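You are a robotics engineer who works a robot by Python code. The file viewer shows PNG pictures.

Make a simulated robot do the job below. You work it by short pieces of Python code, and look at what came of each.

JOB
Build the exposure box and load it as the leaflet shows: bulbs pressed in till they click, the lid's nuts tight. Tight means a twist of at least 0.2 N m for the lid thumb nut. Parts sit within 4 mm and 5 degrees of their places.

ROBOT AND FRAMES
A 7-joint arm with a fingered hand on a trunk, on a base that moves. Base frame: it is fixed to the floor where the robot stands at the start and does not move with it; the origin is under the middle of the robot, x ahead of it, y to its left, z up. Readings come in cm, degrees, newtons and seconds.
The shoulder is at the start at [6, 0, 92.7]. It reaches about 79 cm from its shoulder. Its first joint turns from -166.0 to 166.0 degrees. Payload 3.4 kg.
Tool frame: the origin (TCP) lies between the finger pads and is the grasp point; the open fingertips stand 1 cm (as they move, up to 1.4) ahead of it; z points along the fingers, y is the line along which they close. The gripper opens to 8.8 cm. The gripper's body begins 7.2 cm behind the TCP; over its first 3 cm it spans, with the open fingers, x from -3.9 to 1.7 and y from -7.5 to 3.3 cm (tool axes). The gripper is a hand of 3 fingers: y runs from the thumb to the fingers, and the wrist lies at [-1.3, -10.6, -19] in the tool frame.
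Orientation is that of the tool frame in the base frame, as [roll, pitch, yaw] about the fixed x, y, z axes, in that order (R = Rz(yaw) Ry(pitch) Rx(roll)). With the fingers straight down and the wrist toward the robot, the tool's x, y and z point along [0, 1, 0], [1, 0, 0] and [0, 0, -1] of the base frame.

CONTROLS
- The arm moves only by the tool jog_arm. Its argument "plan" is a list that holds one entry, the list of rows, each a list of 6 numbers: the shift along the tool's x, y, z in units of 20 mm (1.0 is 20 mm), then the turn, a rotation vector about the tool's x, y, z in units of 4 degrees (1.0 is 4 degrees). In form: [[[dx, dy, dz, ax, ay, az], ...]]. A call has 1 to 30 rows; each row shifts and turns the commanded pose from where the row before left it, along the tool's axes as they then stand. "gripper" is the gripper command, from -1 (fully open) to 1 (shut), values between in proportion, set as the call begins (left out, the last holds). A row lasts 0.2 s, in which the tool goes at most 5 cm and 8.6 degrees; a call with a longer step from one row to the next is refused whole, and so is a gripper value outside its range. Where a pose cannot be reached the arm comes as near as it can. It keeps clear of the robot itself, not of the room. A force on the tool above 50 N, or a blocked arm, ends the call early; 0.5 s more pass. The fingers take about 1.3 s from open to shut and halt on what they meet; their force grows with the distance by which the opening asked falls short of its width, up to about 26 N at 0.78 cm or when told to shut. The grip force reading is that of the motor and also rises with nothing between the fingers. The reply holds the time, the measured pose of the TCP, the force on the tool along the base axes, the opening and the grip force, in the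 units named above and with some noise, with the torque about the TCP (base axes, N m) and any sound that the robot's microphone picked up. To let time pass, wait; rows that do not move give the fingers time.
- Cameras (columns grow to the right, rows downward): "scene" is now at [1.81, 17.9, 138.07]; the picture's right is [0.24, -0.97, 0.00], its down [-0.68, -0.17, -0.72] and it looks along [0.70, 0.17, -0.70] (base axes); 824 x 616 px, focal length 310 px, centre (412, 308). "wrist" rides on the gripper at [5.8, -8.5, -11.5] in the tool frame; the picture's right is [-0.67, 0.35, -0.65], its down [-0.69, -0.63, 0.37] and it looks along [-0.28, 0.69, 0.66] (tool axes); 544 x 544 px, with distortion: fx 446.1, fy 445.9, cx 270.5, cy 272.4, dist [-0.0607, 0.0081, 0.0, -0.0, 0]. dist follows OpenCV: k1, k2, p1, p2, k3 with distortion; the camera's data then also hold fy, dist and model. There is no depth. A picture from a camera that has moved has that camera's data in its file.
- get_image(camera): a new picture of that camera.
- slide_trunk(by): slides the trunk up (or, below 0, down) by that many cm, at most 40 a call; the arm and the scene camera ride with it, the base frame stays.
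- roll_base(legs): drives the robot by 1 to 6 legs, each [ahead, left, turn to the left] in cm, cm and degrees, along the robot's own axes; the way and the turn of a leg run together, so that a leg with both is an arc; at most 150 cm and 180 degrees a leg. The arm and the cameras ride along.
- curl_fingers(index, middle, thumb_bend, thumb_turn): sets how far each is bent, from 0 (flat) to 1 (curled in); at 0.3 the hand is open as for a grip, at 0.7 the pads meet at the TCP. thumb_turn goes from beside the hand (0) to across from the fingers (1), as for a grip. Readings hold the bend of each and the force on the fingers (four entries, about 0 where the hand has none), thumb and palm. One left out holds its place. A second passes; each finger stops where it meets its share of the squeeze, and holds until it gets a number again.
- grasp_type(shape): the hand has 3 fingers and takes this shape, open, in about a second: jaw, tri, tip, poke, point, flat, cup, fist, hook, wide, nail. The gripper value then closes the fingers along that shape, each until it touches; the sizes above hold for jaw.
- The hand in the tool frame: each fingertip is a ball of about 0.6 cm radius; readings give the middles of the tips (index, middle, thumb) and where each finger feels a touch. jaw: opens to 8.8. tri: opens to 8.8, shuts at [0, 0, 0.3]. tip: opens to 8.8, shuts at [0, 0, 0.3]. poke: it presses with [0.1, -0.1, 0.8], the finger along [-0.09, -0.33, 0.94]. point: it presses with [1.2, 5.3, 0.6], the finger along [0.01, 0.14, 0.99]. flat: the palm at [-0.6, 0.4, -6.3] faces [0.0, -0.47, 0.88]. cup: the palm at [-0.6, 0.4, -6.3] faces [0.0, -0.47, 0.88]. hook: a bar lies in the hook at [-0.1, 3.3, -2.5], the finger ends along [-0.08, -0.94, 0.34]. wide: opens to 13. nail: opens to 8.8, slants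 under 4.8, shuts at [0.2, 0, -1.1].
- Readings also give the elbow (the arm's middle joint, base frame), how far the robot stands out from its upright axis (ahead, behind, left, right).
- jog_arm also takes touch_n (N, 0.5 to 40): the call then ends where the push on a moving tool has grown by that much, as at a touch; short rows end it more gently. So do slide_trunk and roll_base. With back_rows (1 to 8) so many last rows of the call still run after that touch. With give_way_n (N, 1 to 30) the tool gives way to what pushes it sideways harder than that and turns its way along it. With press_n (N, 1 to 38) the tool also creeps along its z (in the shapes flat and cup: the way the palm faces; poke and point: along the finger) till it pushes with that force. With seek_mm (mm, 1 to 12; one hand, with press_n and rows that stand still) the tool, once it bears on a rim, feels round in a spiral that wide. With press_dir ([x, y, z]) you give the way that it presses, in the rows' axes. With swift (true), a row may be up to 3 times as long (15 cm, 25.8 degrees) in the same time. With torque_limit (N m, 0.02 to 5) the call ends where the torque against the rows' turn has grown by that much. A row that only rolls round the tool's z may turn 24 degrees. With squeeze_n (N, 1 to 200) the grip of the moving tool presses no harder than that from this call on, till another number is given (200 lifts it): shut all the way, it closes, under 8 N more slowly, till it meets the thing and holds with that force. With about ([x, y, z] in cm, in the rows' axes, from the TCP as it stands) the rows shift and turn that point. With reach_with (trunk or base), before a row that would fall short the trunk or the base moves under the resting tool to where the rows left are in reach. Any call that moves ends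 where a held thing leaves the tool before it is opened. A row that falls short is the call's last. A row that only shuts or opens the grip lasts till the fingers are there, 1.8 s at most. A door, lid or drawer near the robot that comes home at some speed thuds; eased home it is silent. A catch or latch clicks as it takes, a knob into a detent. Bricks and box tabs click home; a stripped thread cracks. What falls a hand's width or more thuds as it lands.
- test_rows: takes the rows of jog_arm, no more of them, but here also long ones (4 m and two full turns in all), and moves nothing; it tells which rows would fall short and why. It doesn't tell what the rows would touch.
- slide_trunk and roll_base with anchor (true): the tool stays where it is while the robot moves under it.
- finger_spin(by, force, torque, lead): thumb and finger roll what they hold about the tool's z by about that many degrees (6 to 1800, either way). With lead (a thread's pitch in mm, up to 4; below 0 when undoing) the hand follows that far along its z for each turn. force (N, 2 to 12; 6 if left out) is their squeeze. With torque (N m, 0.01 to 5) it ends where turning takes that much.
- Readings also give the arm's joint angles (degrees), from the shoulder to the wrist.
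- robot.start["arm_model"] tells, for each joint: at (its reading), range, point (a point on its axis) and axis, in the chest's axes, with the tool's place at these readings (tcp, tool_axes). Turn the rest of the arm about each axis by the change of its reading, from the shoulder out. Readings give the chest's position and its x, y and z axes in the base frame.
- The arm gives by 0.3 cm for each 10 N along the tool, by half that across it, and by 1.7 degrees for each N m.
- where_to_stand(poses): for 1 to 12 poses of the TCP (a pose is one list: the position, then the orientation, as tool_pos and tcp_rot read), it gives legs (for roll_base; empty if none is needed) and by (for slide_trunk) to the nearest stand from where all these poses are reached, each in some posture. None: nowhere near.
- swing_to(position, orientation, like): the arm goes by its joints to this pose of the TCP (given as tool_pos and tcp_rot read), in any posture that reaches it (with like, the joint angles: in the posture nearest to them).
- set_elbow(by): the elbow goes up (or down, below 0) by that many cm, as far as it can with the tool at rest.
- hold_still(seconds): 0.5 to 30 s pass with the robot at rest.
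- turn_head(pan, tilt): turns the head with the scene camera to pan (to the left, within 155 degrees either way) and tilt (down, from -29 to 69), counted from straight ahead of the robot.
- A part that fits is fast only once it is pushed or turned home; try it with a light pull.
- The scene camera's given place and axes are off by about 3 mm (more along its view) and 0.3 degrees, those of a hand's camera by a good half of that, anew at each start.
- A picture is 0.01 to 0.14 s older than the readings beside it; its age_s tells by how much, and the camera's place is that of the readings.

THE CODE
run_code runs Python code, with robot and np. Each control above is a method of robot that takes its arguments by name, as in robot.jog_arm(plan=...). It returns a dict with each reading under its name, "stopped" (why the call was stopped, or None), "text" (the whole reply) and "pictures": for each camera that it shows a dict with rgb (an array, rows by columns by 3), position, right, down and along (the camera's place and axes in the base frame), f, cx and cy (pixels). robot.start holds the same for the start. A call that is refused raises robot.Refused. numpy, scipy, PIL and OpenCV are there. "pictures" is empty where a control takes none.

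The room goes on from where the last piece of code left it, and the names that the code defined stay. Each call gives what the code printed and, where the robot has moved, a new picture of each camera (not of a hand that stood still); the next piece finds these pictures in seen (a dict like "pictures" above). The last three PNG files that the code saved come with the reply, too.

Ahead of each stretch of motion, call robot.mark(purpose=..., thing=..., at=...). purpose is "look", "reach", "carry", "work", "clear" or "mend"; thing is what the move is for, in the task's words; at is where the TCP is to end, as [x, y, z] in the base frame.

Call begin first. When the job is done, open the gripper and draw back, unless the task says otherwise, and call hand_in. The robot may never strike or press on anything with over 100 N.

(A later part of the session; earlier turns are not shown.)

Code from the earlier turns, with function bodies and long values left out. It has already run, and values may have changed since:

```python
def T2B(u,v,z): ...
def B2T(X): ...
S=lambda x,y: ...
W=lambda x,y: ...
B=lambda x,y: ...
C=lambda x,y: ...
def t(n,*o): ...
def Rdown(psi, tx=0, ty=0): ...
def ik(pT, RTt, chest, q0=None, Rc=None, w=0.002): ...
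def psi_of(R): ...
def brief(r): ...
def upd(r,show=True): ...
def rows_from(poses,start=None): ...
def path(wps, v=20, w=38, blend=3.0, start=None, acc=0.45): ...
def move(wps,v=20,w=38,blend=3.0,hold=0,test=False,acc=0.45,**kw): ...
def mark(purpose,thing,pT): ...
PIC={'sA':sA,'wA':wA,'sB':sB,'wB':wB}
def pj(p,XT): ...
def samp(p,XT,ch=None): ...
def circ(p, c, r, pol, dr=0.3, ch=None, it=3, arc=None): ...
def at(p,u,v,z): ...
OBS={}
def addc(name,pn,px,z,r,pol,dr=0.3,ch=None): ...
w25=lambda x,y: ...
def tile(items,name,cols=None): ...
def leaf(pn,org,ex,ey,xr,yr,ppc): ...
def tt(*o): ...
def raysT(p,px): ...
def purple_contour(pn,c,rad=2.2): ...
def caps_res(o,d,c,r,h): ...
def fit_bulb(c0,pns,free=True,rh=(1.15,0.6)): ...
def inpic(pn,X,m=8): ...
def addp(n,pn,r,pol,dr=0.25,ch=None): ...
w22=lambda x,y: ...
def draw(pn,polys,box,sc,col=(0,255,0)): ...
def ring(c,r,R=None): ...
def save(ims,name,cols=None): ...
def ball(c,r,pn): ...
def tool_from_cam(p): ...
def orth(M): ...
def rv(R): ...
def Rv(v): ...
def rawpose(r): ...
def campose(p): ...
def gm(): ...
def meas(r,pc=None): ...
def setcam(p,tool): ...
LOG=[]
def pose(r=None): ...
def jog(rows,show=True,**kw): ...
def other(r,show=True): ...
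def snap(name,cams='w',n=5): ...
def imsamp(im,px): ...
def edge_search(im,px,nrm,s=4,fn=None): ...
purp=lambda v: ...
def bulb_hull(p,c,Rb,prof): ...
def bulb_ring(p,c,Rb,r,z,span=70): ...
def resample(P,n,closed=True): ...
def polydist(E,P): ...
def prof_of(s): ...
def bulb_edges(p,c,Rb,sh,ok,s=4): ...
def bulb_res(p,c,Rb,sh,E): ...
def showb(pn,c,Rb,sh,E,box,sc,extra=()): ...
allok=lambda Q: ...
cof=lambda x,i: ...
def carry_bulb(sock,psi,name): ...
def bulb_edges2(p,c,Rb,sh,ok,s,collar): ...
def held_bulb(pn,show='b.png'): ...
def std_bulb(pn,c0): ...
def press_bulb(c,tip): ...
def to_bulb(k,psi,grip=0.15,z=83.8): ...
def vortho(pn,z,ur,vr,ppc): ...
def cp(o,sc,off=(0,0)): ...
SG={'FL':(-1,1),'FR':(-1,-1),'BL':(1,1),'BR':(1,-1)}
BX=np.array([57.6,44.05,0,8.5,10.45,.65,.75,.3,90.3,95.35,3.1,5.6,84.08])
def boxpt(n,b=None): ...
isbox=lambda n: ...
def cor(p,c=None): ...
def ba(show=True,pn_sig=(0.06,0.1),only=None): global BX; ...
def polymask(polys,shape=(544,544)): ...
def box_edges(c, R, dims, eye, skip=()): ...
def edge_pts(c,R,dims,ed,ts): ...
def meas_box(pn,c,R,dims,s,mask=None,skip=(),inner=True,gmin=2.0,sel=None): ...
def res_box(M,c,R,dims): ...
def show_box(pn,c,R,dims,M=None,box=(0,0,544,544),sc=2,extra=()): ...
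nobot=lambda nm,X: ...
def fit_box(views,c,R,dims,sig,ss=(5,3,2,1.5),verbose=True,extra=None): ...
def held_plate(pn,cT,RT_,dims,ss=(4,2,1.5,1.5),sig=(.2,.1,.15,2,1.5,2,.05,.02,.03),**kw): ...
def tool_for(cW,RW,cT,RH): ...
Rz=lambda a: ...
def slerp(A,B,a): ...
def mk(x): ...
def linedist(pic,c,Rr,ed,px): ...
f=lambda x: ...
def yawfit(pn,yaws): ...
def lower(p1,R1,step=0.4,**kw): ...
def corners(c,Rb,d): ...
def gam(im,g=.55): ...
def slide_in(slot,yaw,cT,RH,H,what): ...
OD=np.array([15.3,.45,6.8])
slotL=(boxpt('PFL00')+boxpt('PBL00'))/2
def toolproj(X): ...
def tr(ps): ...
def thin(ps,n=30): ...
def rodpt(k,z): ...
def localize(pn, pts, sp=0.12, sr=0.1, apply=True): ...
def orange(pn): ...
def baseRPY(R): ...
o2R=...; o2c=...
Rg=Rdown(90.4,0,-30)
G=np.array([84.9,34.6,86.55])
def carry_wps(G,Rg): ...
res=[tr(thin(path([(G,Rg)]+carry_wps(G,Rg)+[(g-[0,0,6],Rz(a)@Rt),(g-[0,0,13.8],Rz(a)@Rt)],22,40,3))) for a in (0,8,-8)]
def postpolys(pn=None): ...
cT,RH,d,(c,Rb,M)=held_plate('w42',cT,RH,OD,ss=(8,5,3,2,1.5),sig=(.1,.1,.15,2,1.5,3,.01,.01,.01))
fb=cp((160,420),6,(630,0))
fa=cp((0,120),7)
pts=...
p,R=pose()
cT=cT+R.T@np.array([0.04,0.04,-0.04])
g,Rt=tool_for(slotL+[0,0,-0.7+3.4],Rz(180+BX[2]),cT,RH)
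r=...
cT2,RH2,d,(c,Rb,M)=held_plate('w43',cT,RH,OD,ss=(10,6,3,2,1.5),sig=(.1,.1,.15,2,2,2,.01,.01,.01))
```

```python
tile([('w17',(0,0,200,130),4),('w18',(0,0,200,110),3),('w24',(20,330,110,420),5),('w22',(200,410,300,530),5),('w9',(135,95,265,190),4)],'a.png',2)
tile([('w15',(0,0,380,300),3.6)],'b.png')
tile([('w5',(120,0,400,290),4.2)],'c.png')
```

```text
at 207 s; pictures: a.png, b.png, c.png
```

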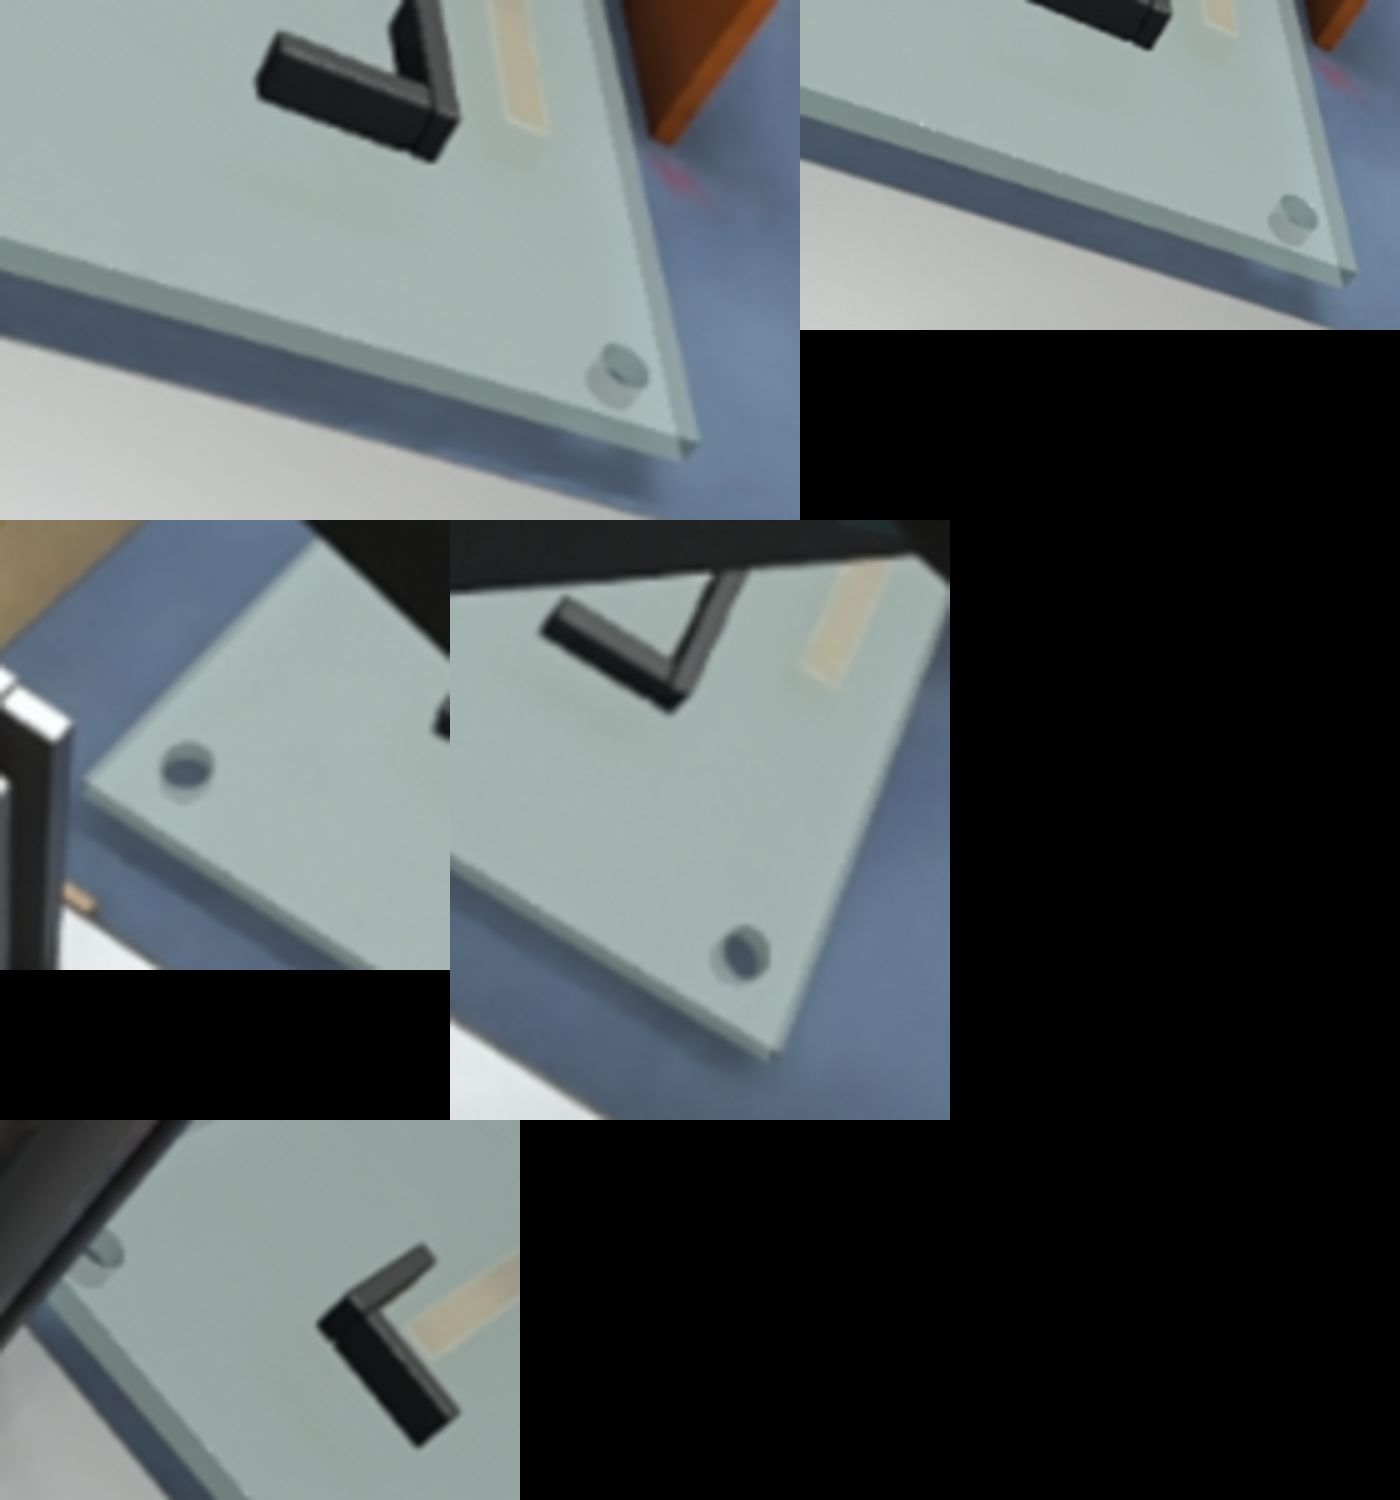

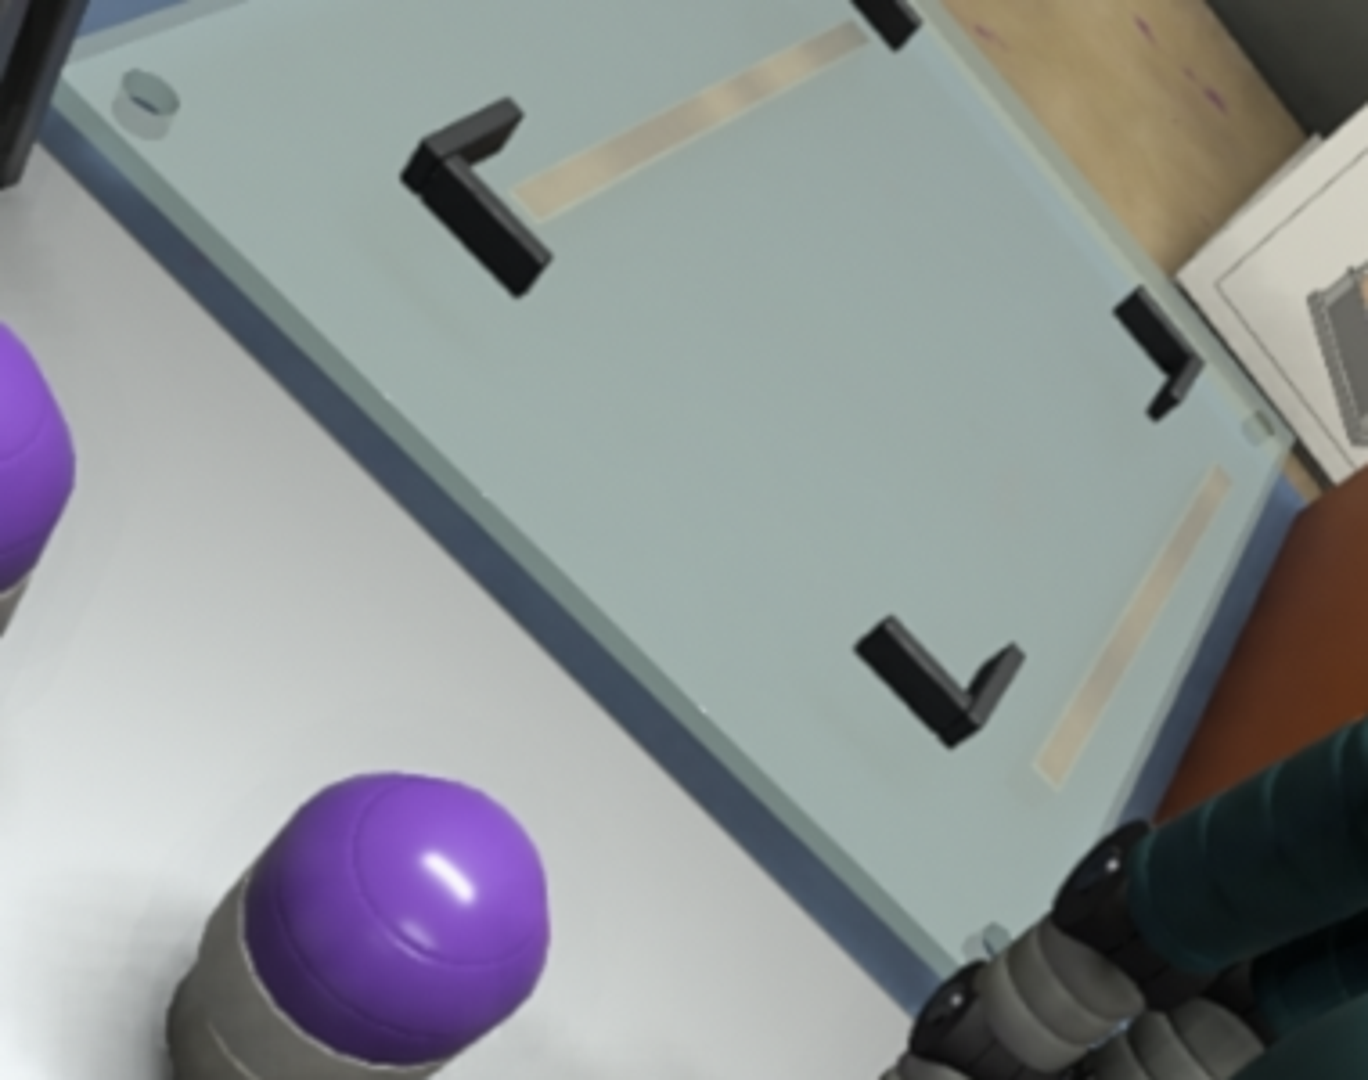

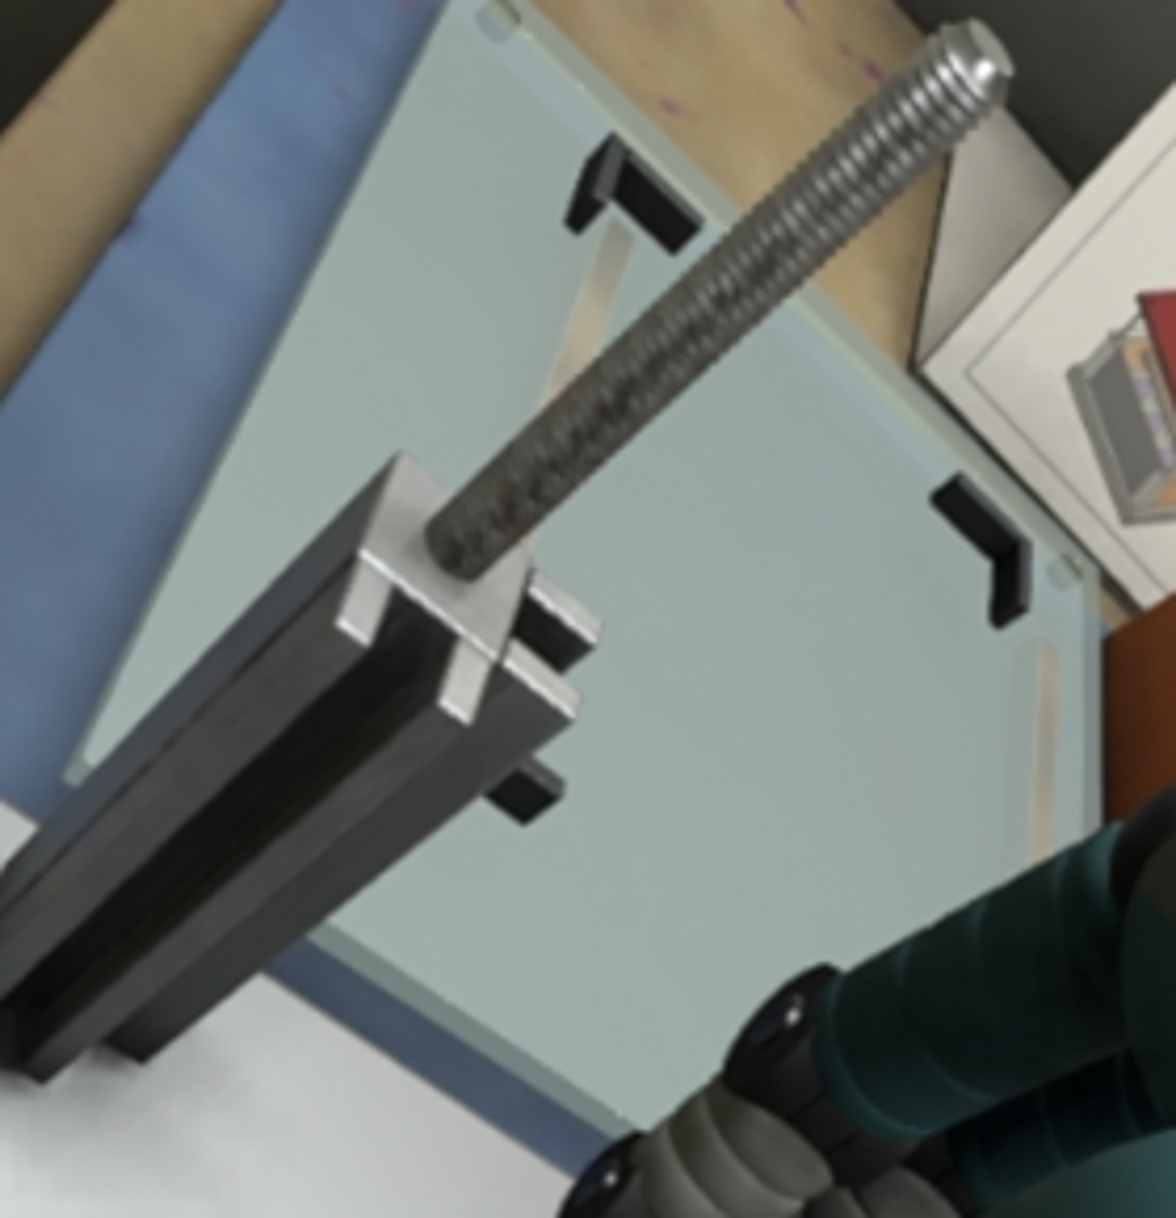

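```python
g17=cp((0,0),4);g18=cp((0,0),3,(800,0));g24=cp((20,330),5,(0,520));g22=cp((200,410),5,(450,520));g9=cp((135,95),4,(0,1120));g15=cp((0,0),3.6);g5=cp((120,0),4.2);g22f=cp((0,0),2.4)
GO={'gFRt':dict(w17=g17(699,440),w18=g18(1357,271),w22=g22(783,1049),w1=w25(612,724)),'gFRb':dict(w17=g17(683,461),w18=g18(1343,288),w22=g22(768,1063)),
'ghFR':dict(w17=g17(625,367),w18=g18(1298,211),w22=g22(746,952),w1=w25(602,700)),'gFLt':dict(w24=g24(85,777),w15=g15(62,70)),'gFLb':dict(w24=g24(87,795),w5=g5(62,777)),
'ghFL':dict(w24=g24(187,764),w15=g15(150,92)),'gBRt':dict(w15=g15(1296,440),w5=g5(1100,576),w1=w25(741,432)),'ghBR':dict(w15=g15(1262,423),w5=g5(1070,567),w1=w25(723,426)),
'gBLt':dict(w40=w22(637,528),w22=g22f(464,520),w1=w25(479,171)),'ghBL':dict(w40=w22(620,520),w22=g22f(471,541),w5=g5(505,12),w1=w25(486,191)),
'guFRt':dict(w17=g17(459,120),w22=g22(688,694),w15=g15(978,727)),'guFRb':dict(w17=g17(433,162),w18=g18(1151,50),w22=g22(671,714),w15=g15(950,748),w40=w22(99,150)),
'guFLb':dict(w9=g9(317,1324),w15=g15(400,177),w1=w25(355,430)),'guFLt':dict(w9=g9(350,1296),w15=g15(423,143)),'guFLeb':dict(w9=g9(418,1447),w15=g15(519,297),w5=g5(525,825)),'guFLet':dict(w9=g9(458,1414),w15=g15(550,260),w5=g5(563,795)),
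'guBRt':dict(w15=g15(1203,365),w5=g5(1032,543),w1=w25(689,410)),'guBLt':dict(w5=g5(612,131),w22=g22f(500,588),w1=w25(514,241)),
'gbRl':dict(w17=g17(510,121),w22=g22(803,668),w15=g15(1033,767),w40=w22(77,315)),'gbRr':dict(w17=g17(550,133),w22=g22(836,688),w15=g15(1057,790),w40=w22(50,331)),
'gbLl':dict(w9=g9(411,1325),w15=g15(511,189),w40=w22(427,113)),'gbLr':dict(w9=g9(434,1356),w15=g15(538,222),w40=w22(410,120)),'gbRB':dict(w15=g15(1231,480),w5=g5(1056,650),w1=w25(708,459))}
for n,d in GO.items():
    for pn,px in d.items(): OBS[(n,pn)]=np.array(px)
OBS[('rodBL','w24')]=w22(0,0)*0+cp((0,100),2)(8,415)
addp('lidFL','w22',.33,1,ch=[1,0,0]);addp('lidFL','w18',.33,1,ch=[1,0,0])
ba(only=('g',))
```

```text
lidFL w22 [74.27 28.08 82.62] 0.35 0.004 [-0.85 -0.41]
lidFL w18 [74.69 27.59 82.62] 0.33 0.01 [ 2.83 -2.55]
cal {'w': array([-0.07, -0.05, -0.14, -0.1 ,  0.14,  0.1 ]), 's': array([ 0.17, -0.08,  0.05,  0.08,  0.12,  0.  ])} 
box [57.6  44.04 -0.13  8.51 10.48  0.64  0.83  0.31 90.06 95.42  3.1   5.59 84.19] 
sd [0.08 0.05 0.07 0.05 0.06 0.05 0.15 0.16 0.11 0.12 0.12 0.1  0.04 0.03 0.07 0.02 0.02 0.   0.01 0.01 0.11 0.11 0.01 0.01 0.11]
sA 21 rms 0.09 max 0.24 lidBL [-0.    0.01 -0.02 -0.   -0.    0.  ]
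sB 25 rms 0.14 max 0.59 rodFL [ 0.01 -0.01  0.02  0.01  0.02 -0.  ]
w1 32 rms 0.56 max 2.91 gFRt [ 0.06 -0.04  0.04  0.01 -0.07  0.06]
w10 11 rms 0.17 max 0.37 dk1TFr [ 0.   -0.07 -0.01  0.06 -0.01 -0.  ]
w11 13 rms 0.69 max 1.69 PFLBB [ 0.02  0.05  0.07 -0.    0.09  0.02]
w12 2 rms 0.02 max 0.03 trayBL [ 0.04  0.01  0.02 -0.01  0.03  0.  ]
w13 1 rms 0.03 max 0.04 sockFR [ 0.    0.04 -0.02 -0.04  0.    0.  ]
w15 21 rms 0.23 max 0.69 gFLt [-0.04  0.   -0.02  0.03 -0.05 -0.05]
w17 39 rms 0.43 max 1.32 PBRBA [-0.1  -0.02 -0.04  0.03 -0.01  0.06]
w18 5 rms 0.19 max 0.41 gFRt [-0.12  0.07  0.01 -0.13 -0.13 -0.04]
w2 15 rms 0.16 max 0.64 dk2TBl [ 0.01  0.01  0.02 -0.04  0.01 -0.02]
w22 11 rms 0.19 max 0.41 gBLt [ 0.02  0.01  0.02 -0.    0.06  0.01]
w24 4 rms 1.37 max 3.73 gFLt [-0.02  0.02 -0.02  0.02  0.05 -0.04]
w3 18 rms 0.27 max 1.00 nut2 [ 0.02  0.03 -0.01 -0.01  0.04  0.09]
w35 8 rms 0.69 max 1.21 rodBR [-0.01 -0.05 -0.04  0.01 -0.06 -0.04]
w4 9 rms 0.10 max 0.27 nut2 [ 0.02 -0.05 -0.    0.05  0.05  0.02]
w40 7 rms 0.43 max 0.92 ghBL [ 0.02 -0.01 -0.01  0.02  0.06  0.  ]
w5 25 rms 0.43 max 1.20 PBLAA [-0.03 -0.05  0.    0.05  0.03 -0.1 ]
w8 11 rms 0.16 max 0.30 dk1BFr [ 0.01 -0.    0.03 -0.03 -0.04 -0.01]
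w9 7 rms 0.30 max 0.53 guFLb [ 0.04  0.03 -0.07 -0.01  0.03  0.02]
wA 23 rms 0.21 max 0.94 nut1 [-0.01  0.03  0.02 -0.03 -0.09  0.03]
wB 2 rms 0.03 max 0.06 sockFL [ 0.01 -0.    0.    0.01  0.04 -0.  ]
gBLt [92.17 55.39 82.36] [0.12 0.08 0.15]
gBRt [92.35 36.48 82.42] [0.24 0.1  0.17]
gFLb [69.37 54.88 81.7 ] [0.09 0.05 0.15]
gFLt [69.49 54.7  82.15] [0.11 0.08 0.17]
gFRb [69.72 35.96 81.84] [0.08 0.06 0.14]
gFRt [69.8  35.95 82.27] [0.08 0.06 0.14]
gbLl [75.37 50.82 81.89] [0.07 0.05 0.13]
gbLr [75.38 50.18 81.8 ] [0.07 0.05 0.13]
gbRB [89.26 37.26 81.79] [0.21 0.09 0.16]
gbRl [75.36 37.83 81.76] [0.06 0.04 0.13]
gbRr [75.37 37.2  81.78] [0.06 0.04 0.13]
ghBL [91.2  54.46 82.32] [0.11 0.07 0.14]
ghBR [91.66 37.51 82.32] [0.23 0.09 0.16]
ghFL [70.3  53.95 82.27] [0.11 0.07 0.16]
ghFR [70.7  36.98 82.27] [0.08 0.06 0.14]
guBLt [88.81 51.92 83.2 ] [0.17 0.06 0.16]
guBRt [89.08 39.91 83.19] [0.21 0.08 0.16]
guFLb [72.92 51.52 82.31] [0.18 0.06 0.18]
guFLeb [72.93 49.18 82.36] [0.09 0.05 0.13]
guFLet [73.01 49.16 83.2 ] [0.1  0.05 0.13]
guFLt [72.7  51.44 83.23] [0.24 0.08 0.21]
guFRb [73.12 39.51 82.36] [0.05 0.04 0.13]
guFRt [73.14 39.52 83.12] [0.09 0.05 0.14]
at 207 s; pictures: none, as the robot has not moved
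```

```python
def P6(p,R): return [float(x) for x in T2B(*p)]+baseRPY(R)
poses=[P6([90.3,38.65,82.9],Rdown(-44.4,-3.5,0)),P6([89.5,38.65,86],Rdown(-44.4,-8,0)),P6([64.85,53.2,98],Rdown(45.6,-8,0)),P6([64.85,53.2,91],Rdown(45.6,-8,0))]
print(Rdown(-44.4,-3.5,0))
print(robot.where_to_stand(poses=poses)['text'])
print(robot.where_to_stand(poses=poses[:1])['text'])
tile([('sA',(280,360,540,480),4),('wA',(0,150,330,544),2.4),('wB',(0,80,300,544),2)],'a.png',2)
print([at(cor(PIC['s2']),362,497,z) for z in (30,60,70,77)],[at(cor(PIC['s2']),513,457,z) for z in (30,60,70,77)])
tile([('sB',(170,310,560,520),3.5)],'b.png')
```

```text
[[ 0.7   0.71  0.04]
 [ 0.71 -0.7  -0.04]
 [ 0.    0.06 -1.  ]]
legs: [[22.5, 45.0, 0.0]]
by: -10.0
legs: [[22.5, 45.0, 0.0]]
by: -10.0
[array([45.84, 43.21, 30.  ]), array([38.18, 40.96, 60.  ]), array([35.63, 40.21, 70.  ]), array([33.84, 39.69, 77.  ])] [array([44.24, -6.71, 30.  ]), array([37.03,  4.93, 60.  ]), array([34.62,  8.81, 70.  ]), array([32.94, 11.52, 77.  ])]
at 207 s; pictures: scene, wrist, a.png, b.png
```

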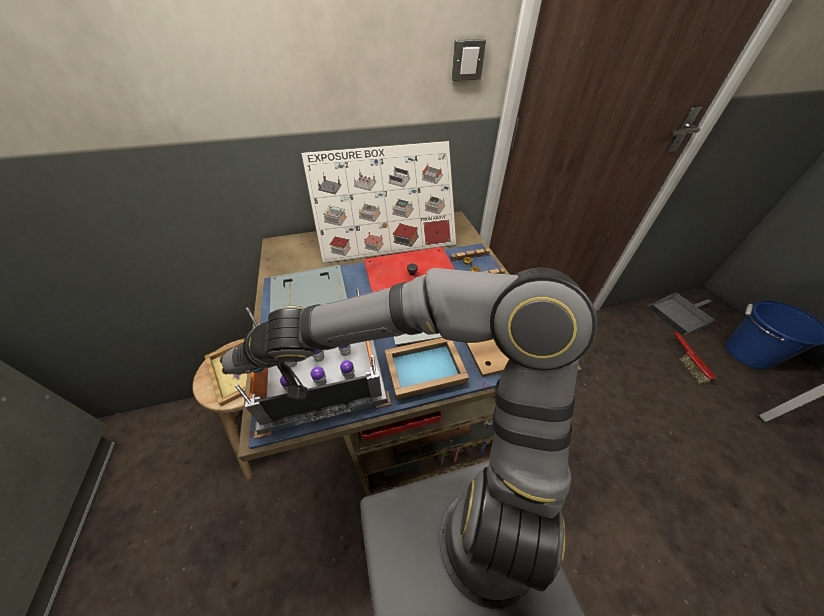

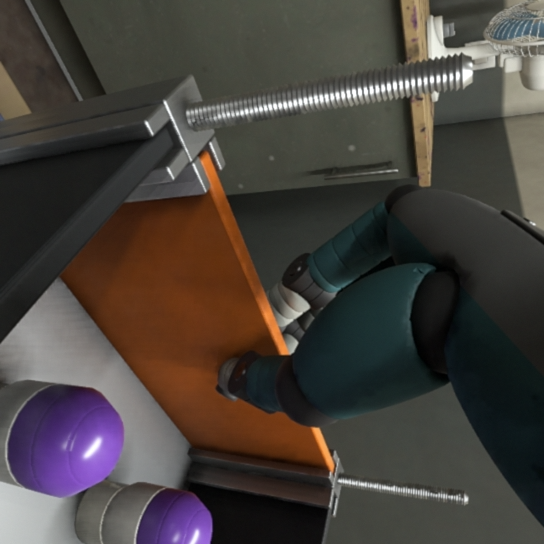

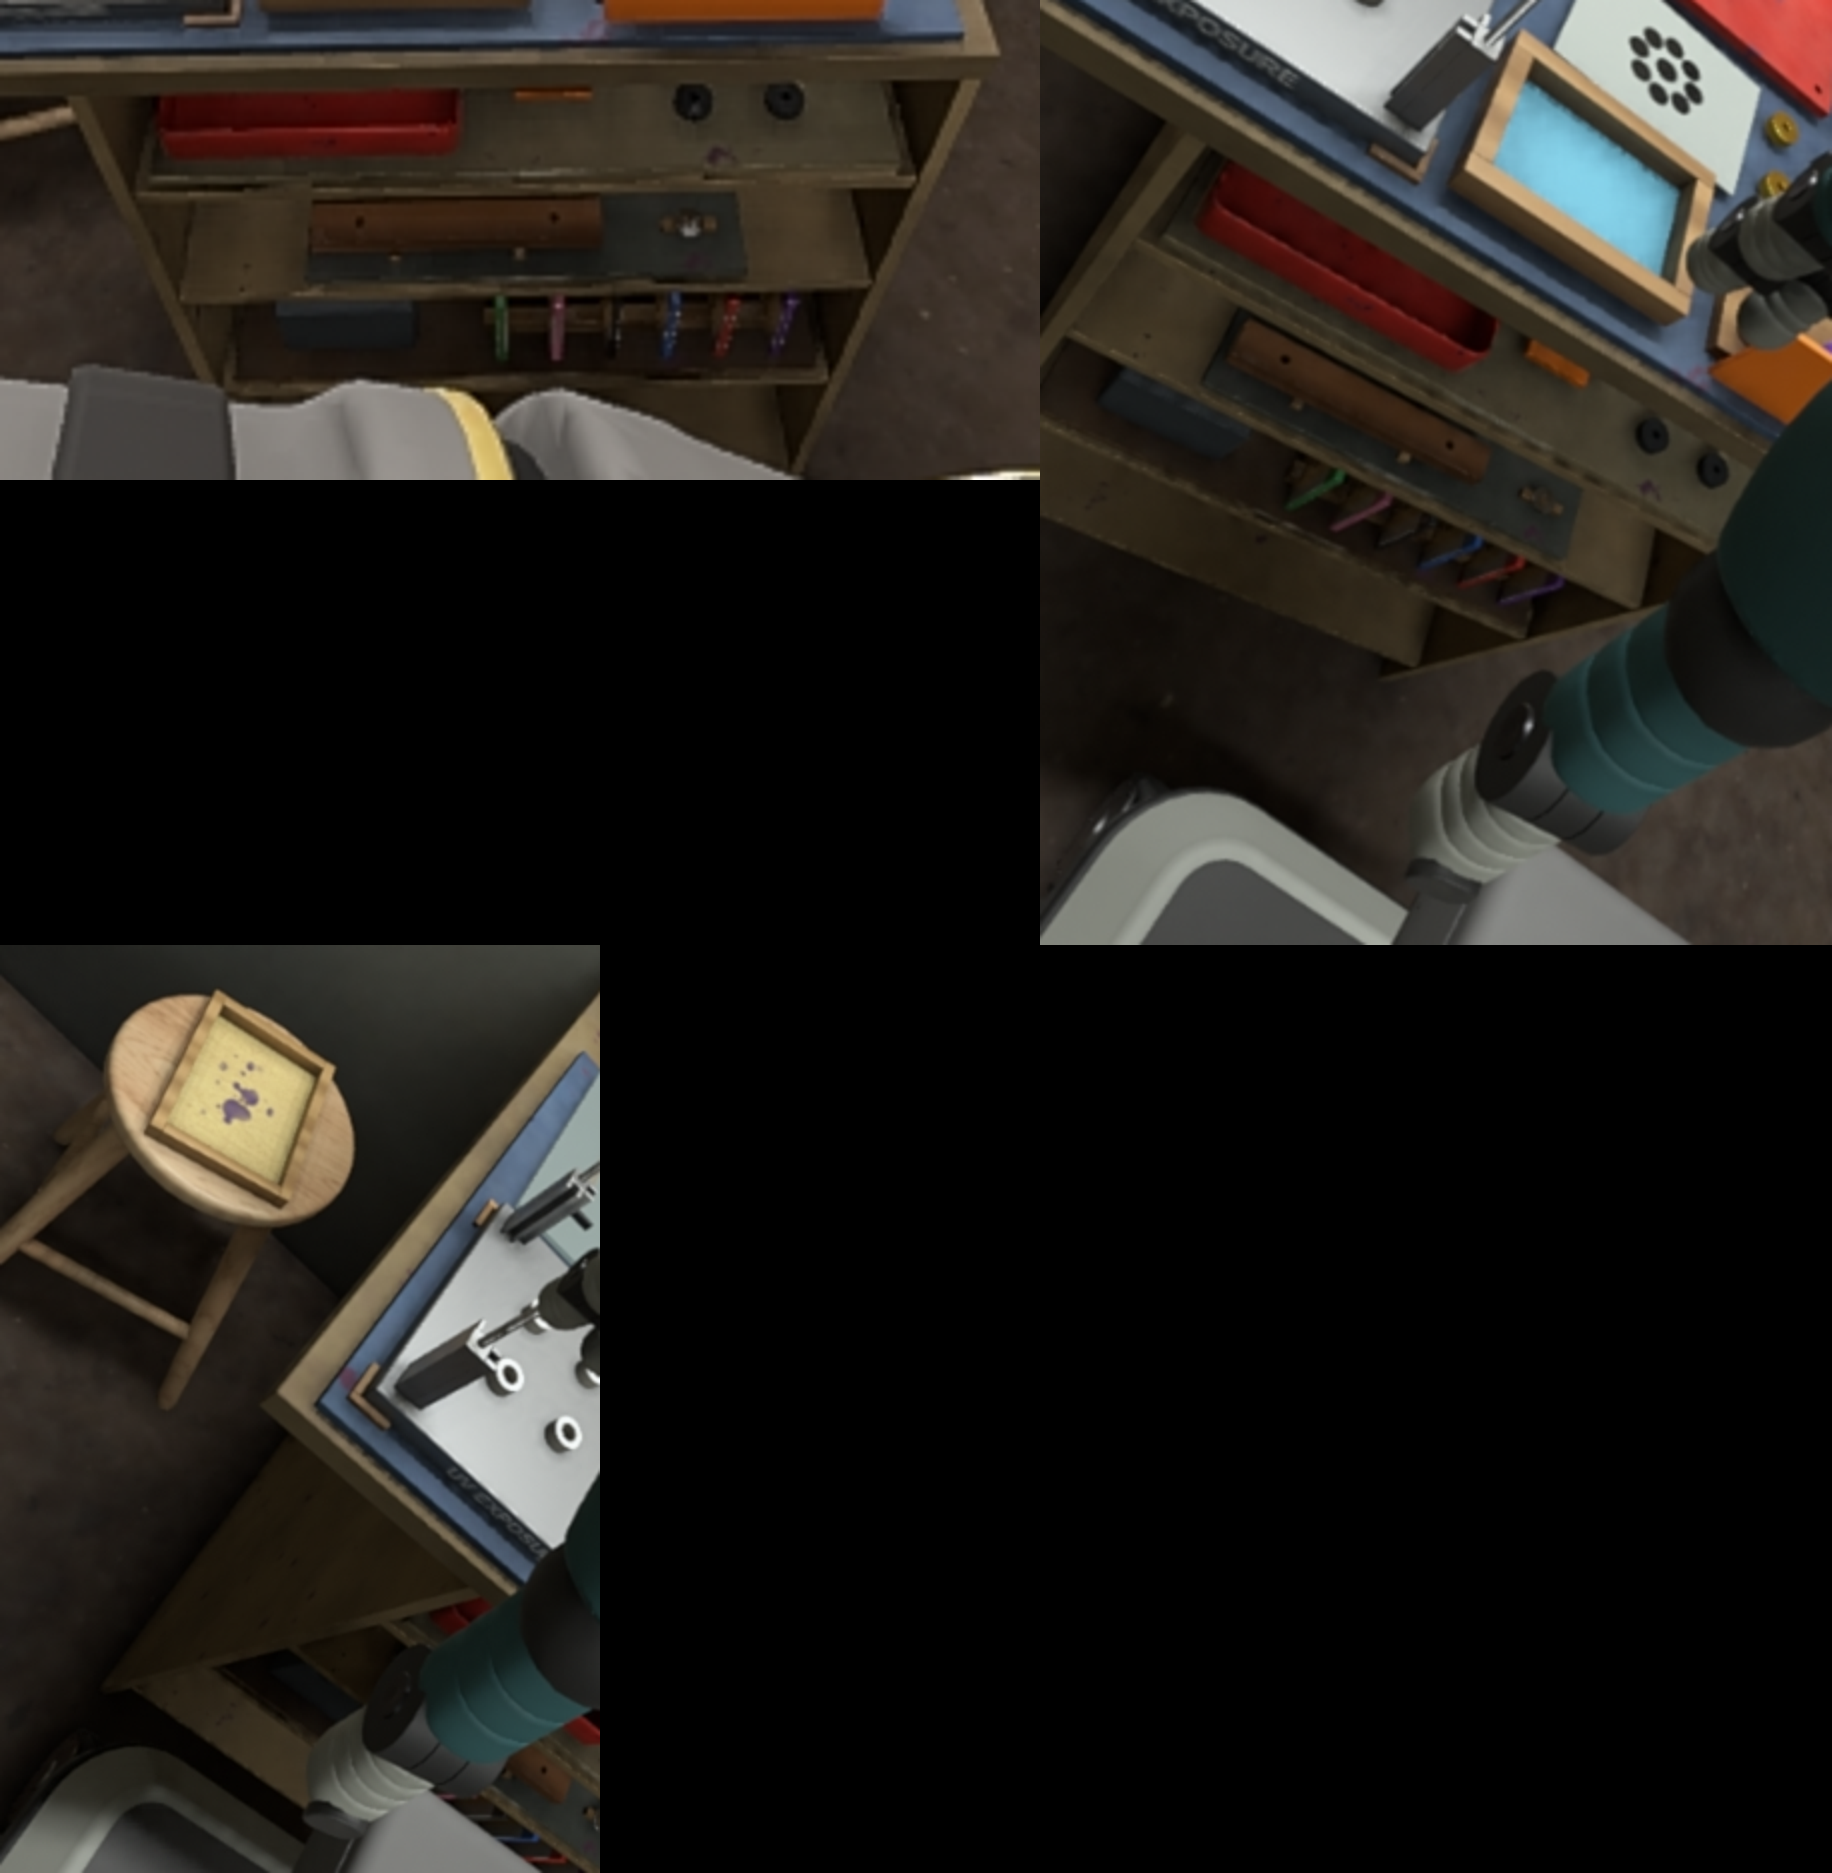

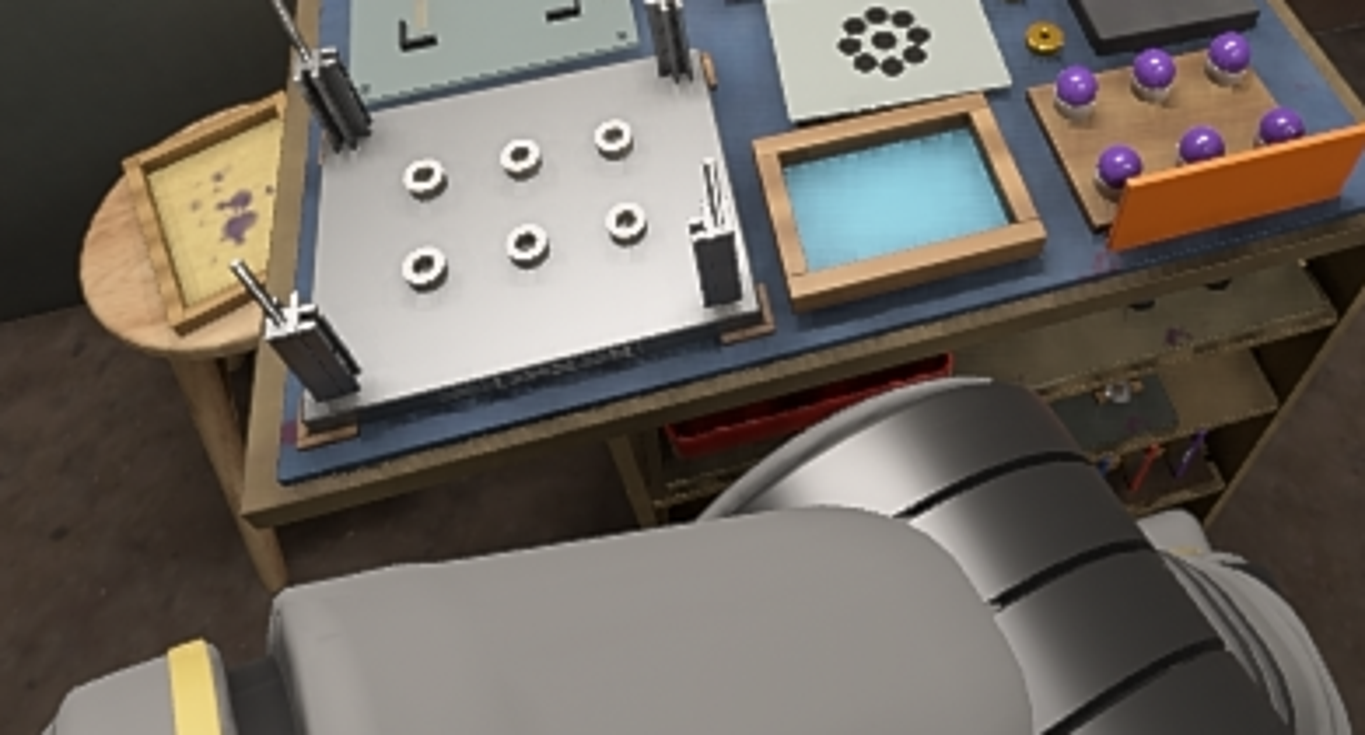

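```python
ta=cp((0,150),2.4,(1040,0));tb=cp((0,80),2,(0,945));ts_=cp((280,360),4);tsb=cp((170,310),3.5)
print('cab right foot',at(cor(PIC['wA']),*ta(1380,678),0),'cab left foot',at(cor(PIC['wB']),*tb(103,1690),0))
print('stool foot',at(cor(PIC['wB']),*tb(165,1408),0),at(cor(PIC['sB']),*tsb(278,588),0),'stain',tt(('wB',tb(235,1110)),('sB',tsb(237,228))))
print('table FL',tt(('wB',tb(277,1393)),('sB',tsb(243,513))),'under',tt(('wB',tb(261,1407)),('sB',tsb(258,528))),'mat FL',tt(('wB',tb(317,1403)),('sB',tsb(280,480))))
print('shelf2 R',tt(('wA',ta(1638,606)),('sA',ts_(868,287)),('sB',tsb(1277,410))),'shelf3',tt(('wA',ta(1526,636)),('sA',ts_(826,382)),('sB',tsb(1223,490))))
print('shelf1 L',tt(('wA',ta(1140,238)),('sA',ts_(137,192))))
for l in LOG[-1:]: print(l['stands out'],l['robot x, y, heading'],l['trunk travel left (down, up)'])
print({tuple(l['stands out']) for l in LOG})
```

```text
cab right foot [45.83 -9.8   0.  ] cab left foot [45.98 41.1  -0.  ]
stool foot [80.45 58.32 -0.  ] [72.36 88.39  0.  ] stain (array([89.62, 77.59, 45.59]), array([0.09, 0.09]))
table FL (array([45.23, 59.7 , 79.62]), array([0.05, 0.05])) under (array([45.04, 59.63, 77.76]), array([0.1, 0.1])) mat FL (array([46.03, 57.7 , 80.41]), array([0.1, 0.1]))
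shelf2 R (array([45.43, -8.93, 50.14]), array([0.26, 0.16, 0.14])) shelf3 (array([45.3 , -8.76, 32.88]), array([0.33, 0.21, 0.19]))
shelf1 L (array([46.04, 40.42, 64.83]), array([0., 0.]))
[42.8, 27.6, 37.4, 27.4] [10.29, 25.18, 14.8] [-39.9, 19.1]
{(43.2, 27.6, 32.2, 27.4), (41.8, 27.6, 30.7, 27.4), (36.4, 27.6, 27.7, 27.4), (49.6, 27.6, 27.7, 27.4), (41.4, 27.6, 27.7, 28.1), (53.4, 27.6, 27.7, 27.4), (34.6, 27.6, 27.7, 27.4), (50.0, 27.6, 27.7, 27.4), (49.5, 27.6, 38.9, 27.4), (45.1, 27.6, 27.7, 27.9), (35.9, 27.6, 27.7, 27.4), (53.1, 27.6, 27.7, 27.4), (48.9, 27.6, 29.3, 27.4), (42.7, 27.6, 28.9, 27.4), (48.9, 27.6, 38.9, 27.4), (42.7, 27.6, 37.6, 27.4), (69.3, 27.6, 27.7, 29.7), (42.8, 27.6, 37.4, 27.4), (49.0, 27.6, 27.7, 27.4), (69.2, 27.6, 27.7, 27.4), (67.5, 27.6, 27.7, 27.4), (48.8, 27.6, 38.9, 27.4), (45.8, 27.6, 27.7, 27.4), (49.5, 27.6, 27.7, 27.4), (49.0, 27.6, 29.4, 27.4), (35.5, 27.6, 27.7, 27.4), (42.7, 27.6, 32.0, 27.4), (53.3, 27.6, 27.7, 27.4), (47.3, 27.6, 27.7, 27.4), (69.3, 27.6, 27.7, 28.6), (48.9, 27.6, 27.7, 27.4), (43.4, 27.6, 28.9, 27.4), (42.7, 27.6, 31.8, 27.4), (49.7, 27.6, 29.3, 27.4), (42.8, 27.6, 29.0, 27.4), (48.9, 27.6, 29.4, 27.4), (41.6, 27.6, 30.6, 27.4), (53.2, 27.6, 27.7, 27.4), (41.4, 27.6, 27.7, 27.4), (54.4, 27.6, 27.7, 27.4), (41.3, 27.6, 27.7, 27.4), (68.0, 27.6, 27.7, 29.9), (36.5, 27.6, 27.7, 27.4), (53.5, 27.6, 27.7, 27.4), (34.7, 27.6, 27.7, 27.4), (48.5, 27.6, 27.7, 27.4), (48.8, 27.6, 28.9, 27.4), (45.0, 27.6, 27.7, 27.4), (42.5, 27.6, 29.1, 27.4), (69.3, 27.6, 27.7, 27.4), (53.6, 27.6, 27.7, 27.4), (67.9, 27.6, 27.7, 27.4), (42.8, 27.6, 37.3, 27.4), (48.6, 27.6, 38.6, 27.4), (42.8, 27.6, 31.7, 27.4), (42.1, 27.6, 30.6, 27.4), (42.8, 27.6, 28.9, 27.4), (70.2, 27.6, 27.7, 27.4), (45.8, 27.6, 27.7, 27.9), (37.6, 27.6, 27.7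, 27.4)}
at 207 s; pictures: none, as the robot has not moved
```

```python
p,R=pose()
mark('clear','short wall',p+[0,0,10.5]);jog([[0]*6]*2,gripper=0.3,show=False)
r=other(robot.slide_trunk(by=10.5))
mark('reach','glass plate',p+[3,22,10.5])
r=other(robot.roll_base(legs=[[-0.1,22,0]]));print(r['stands out'],B2T([*r['robot x, y, heading'][:2],0]),r['robot x, y, heading'],B2T(r['chest position']))
snap('44','s')
```

```text
t=210.8 p=[57.55 54.89 98.9 ] psi=86.6 z=[0.495, 0.021, -0.868] F=[0.3 0.6 0.1] T=[ 0.01 -0.05  0.01] w=2.96 gf=0.0 ff=[0.0, 0.0, 0.0, 0.1, 0.0, 0.0] q=[-147, -30, -94, 116, -61, 20, -6]  
t=212.7 p=[57.75 76.71 98.95] psi=86.4 z=[0.495, 0.018, -0.869] F=[-0.1 -0.6  0.2] T=[-0.01 -0.02  0.03] w=2.96 gf=0.0 ff=[0.1, 0.1, 0.0, 0.0, 0.0, 0.0] q=[-147, -30, -94, 116, -61, 20, -7]  
[43.0, 27.6, 38.5, 27.4] [16.74 43.37  0.  ] [4.86, 46.23, 14.8] [ 16.46  43.57 103.14]
at 213 s; pictures: scene, wrist
```

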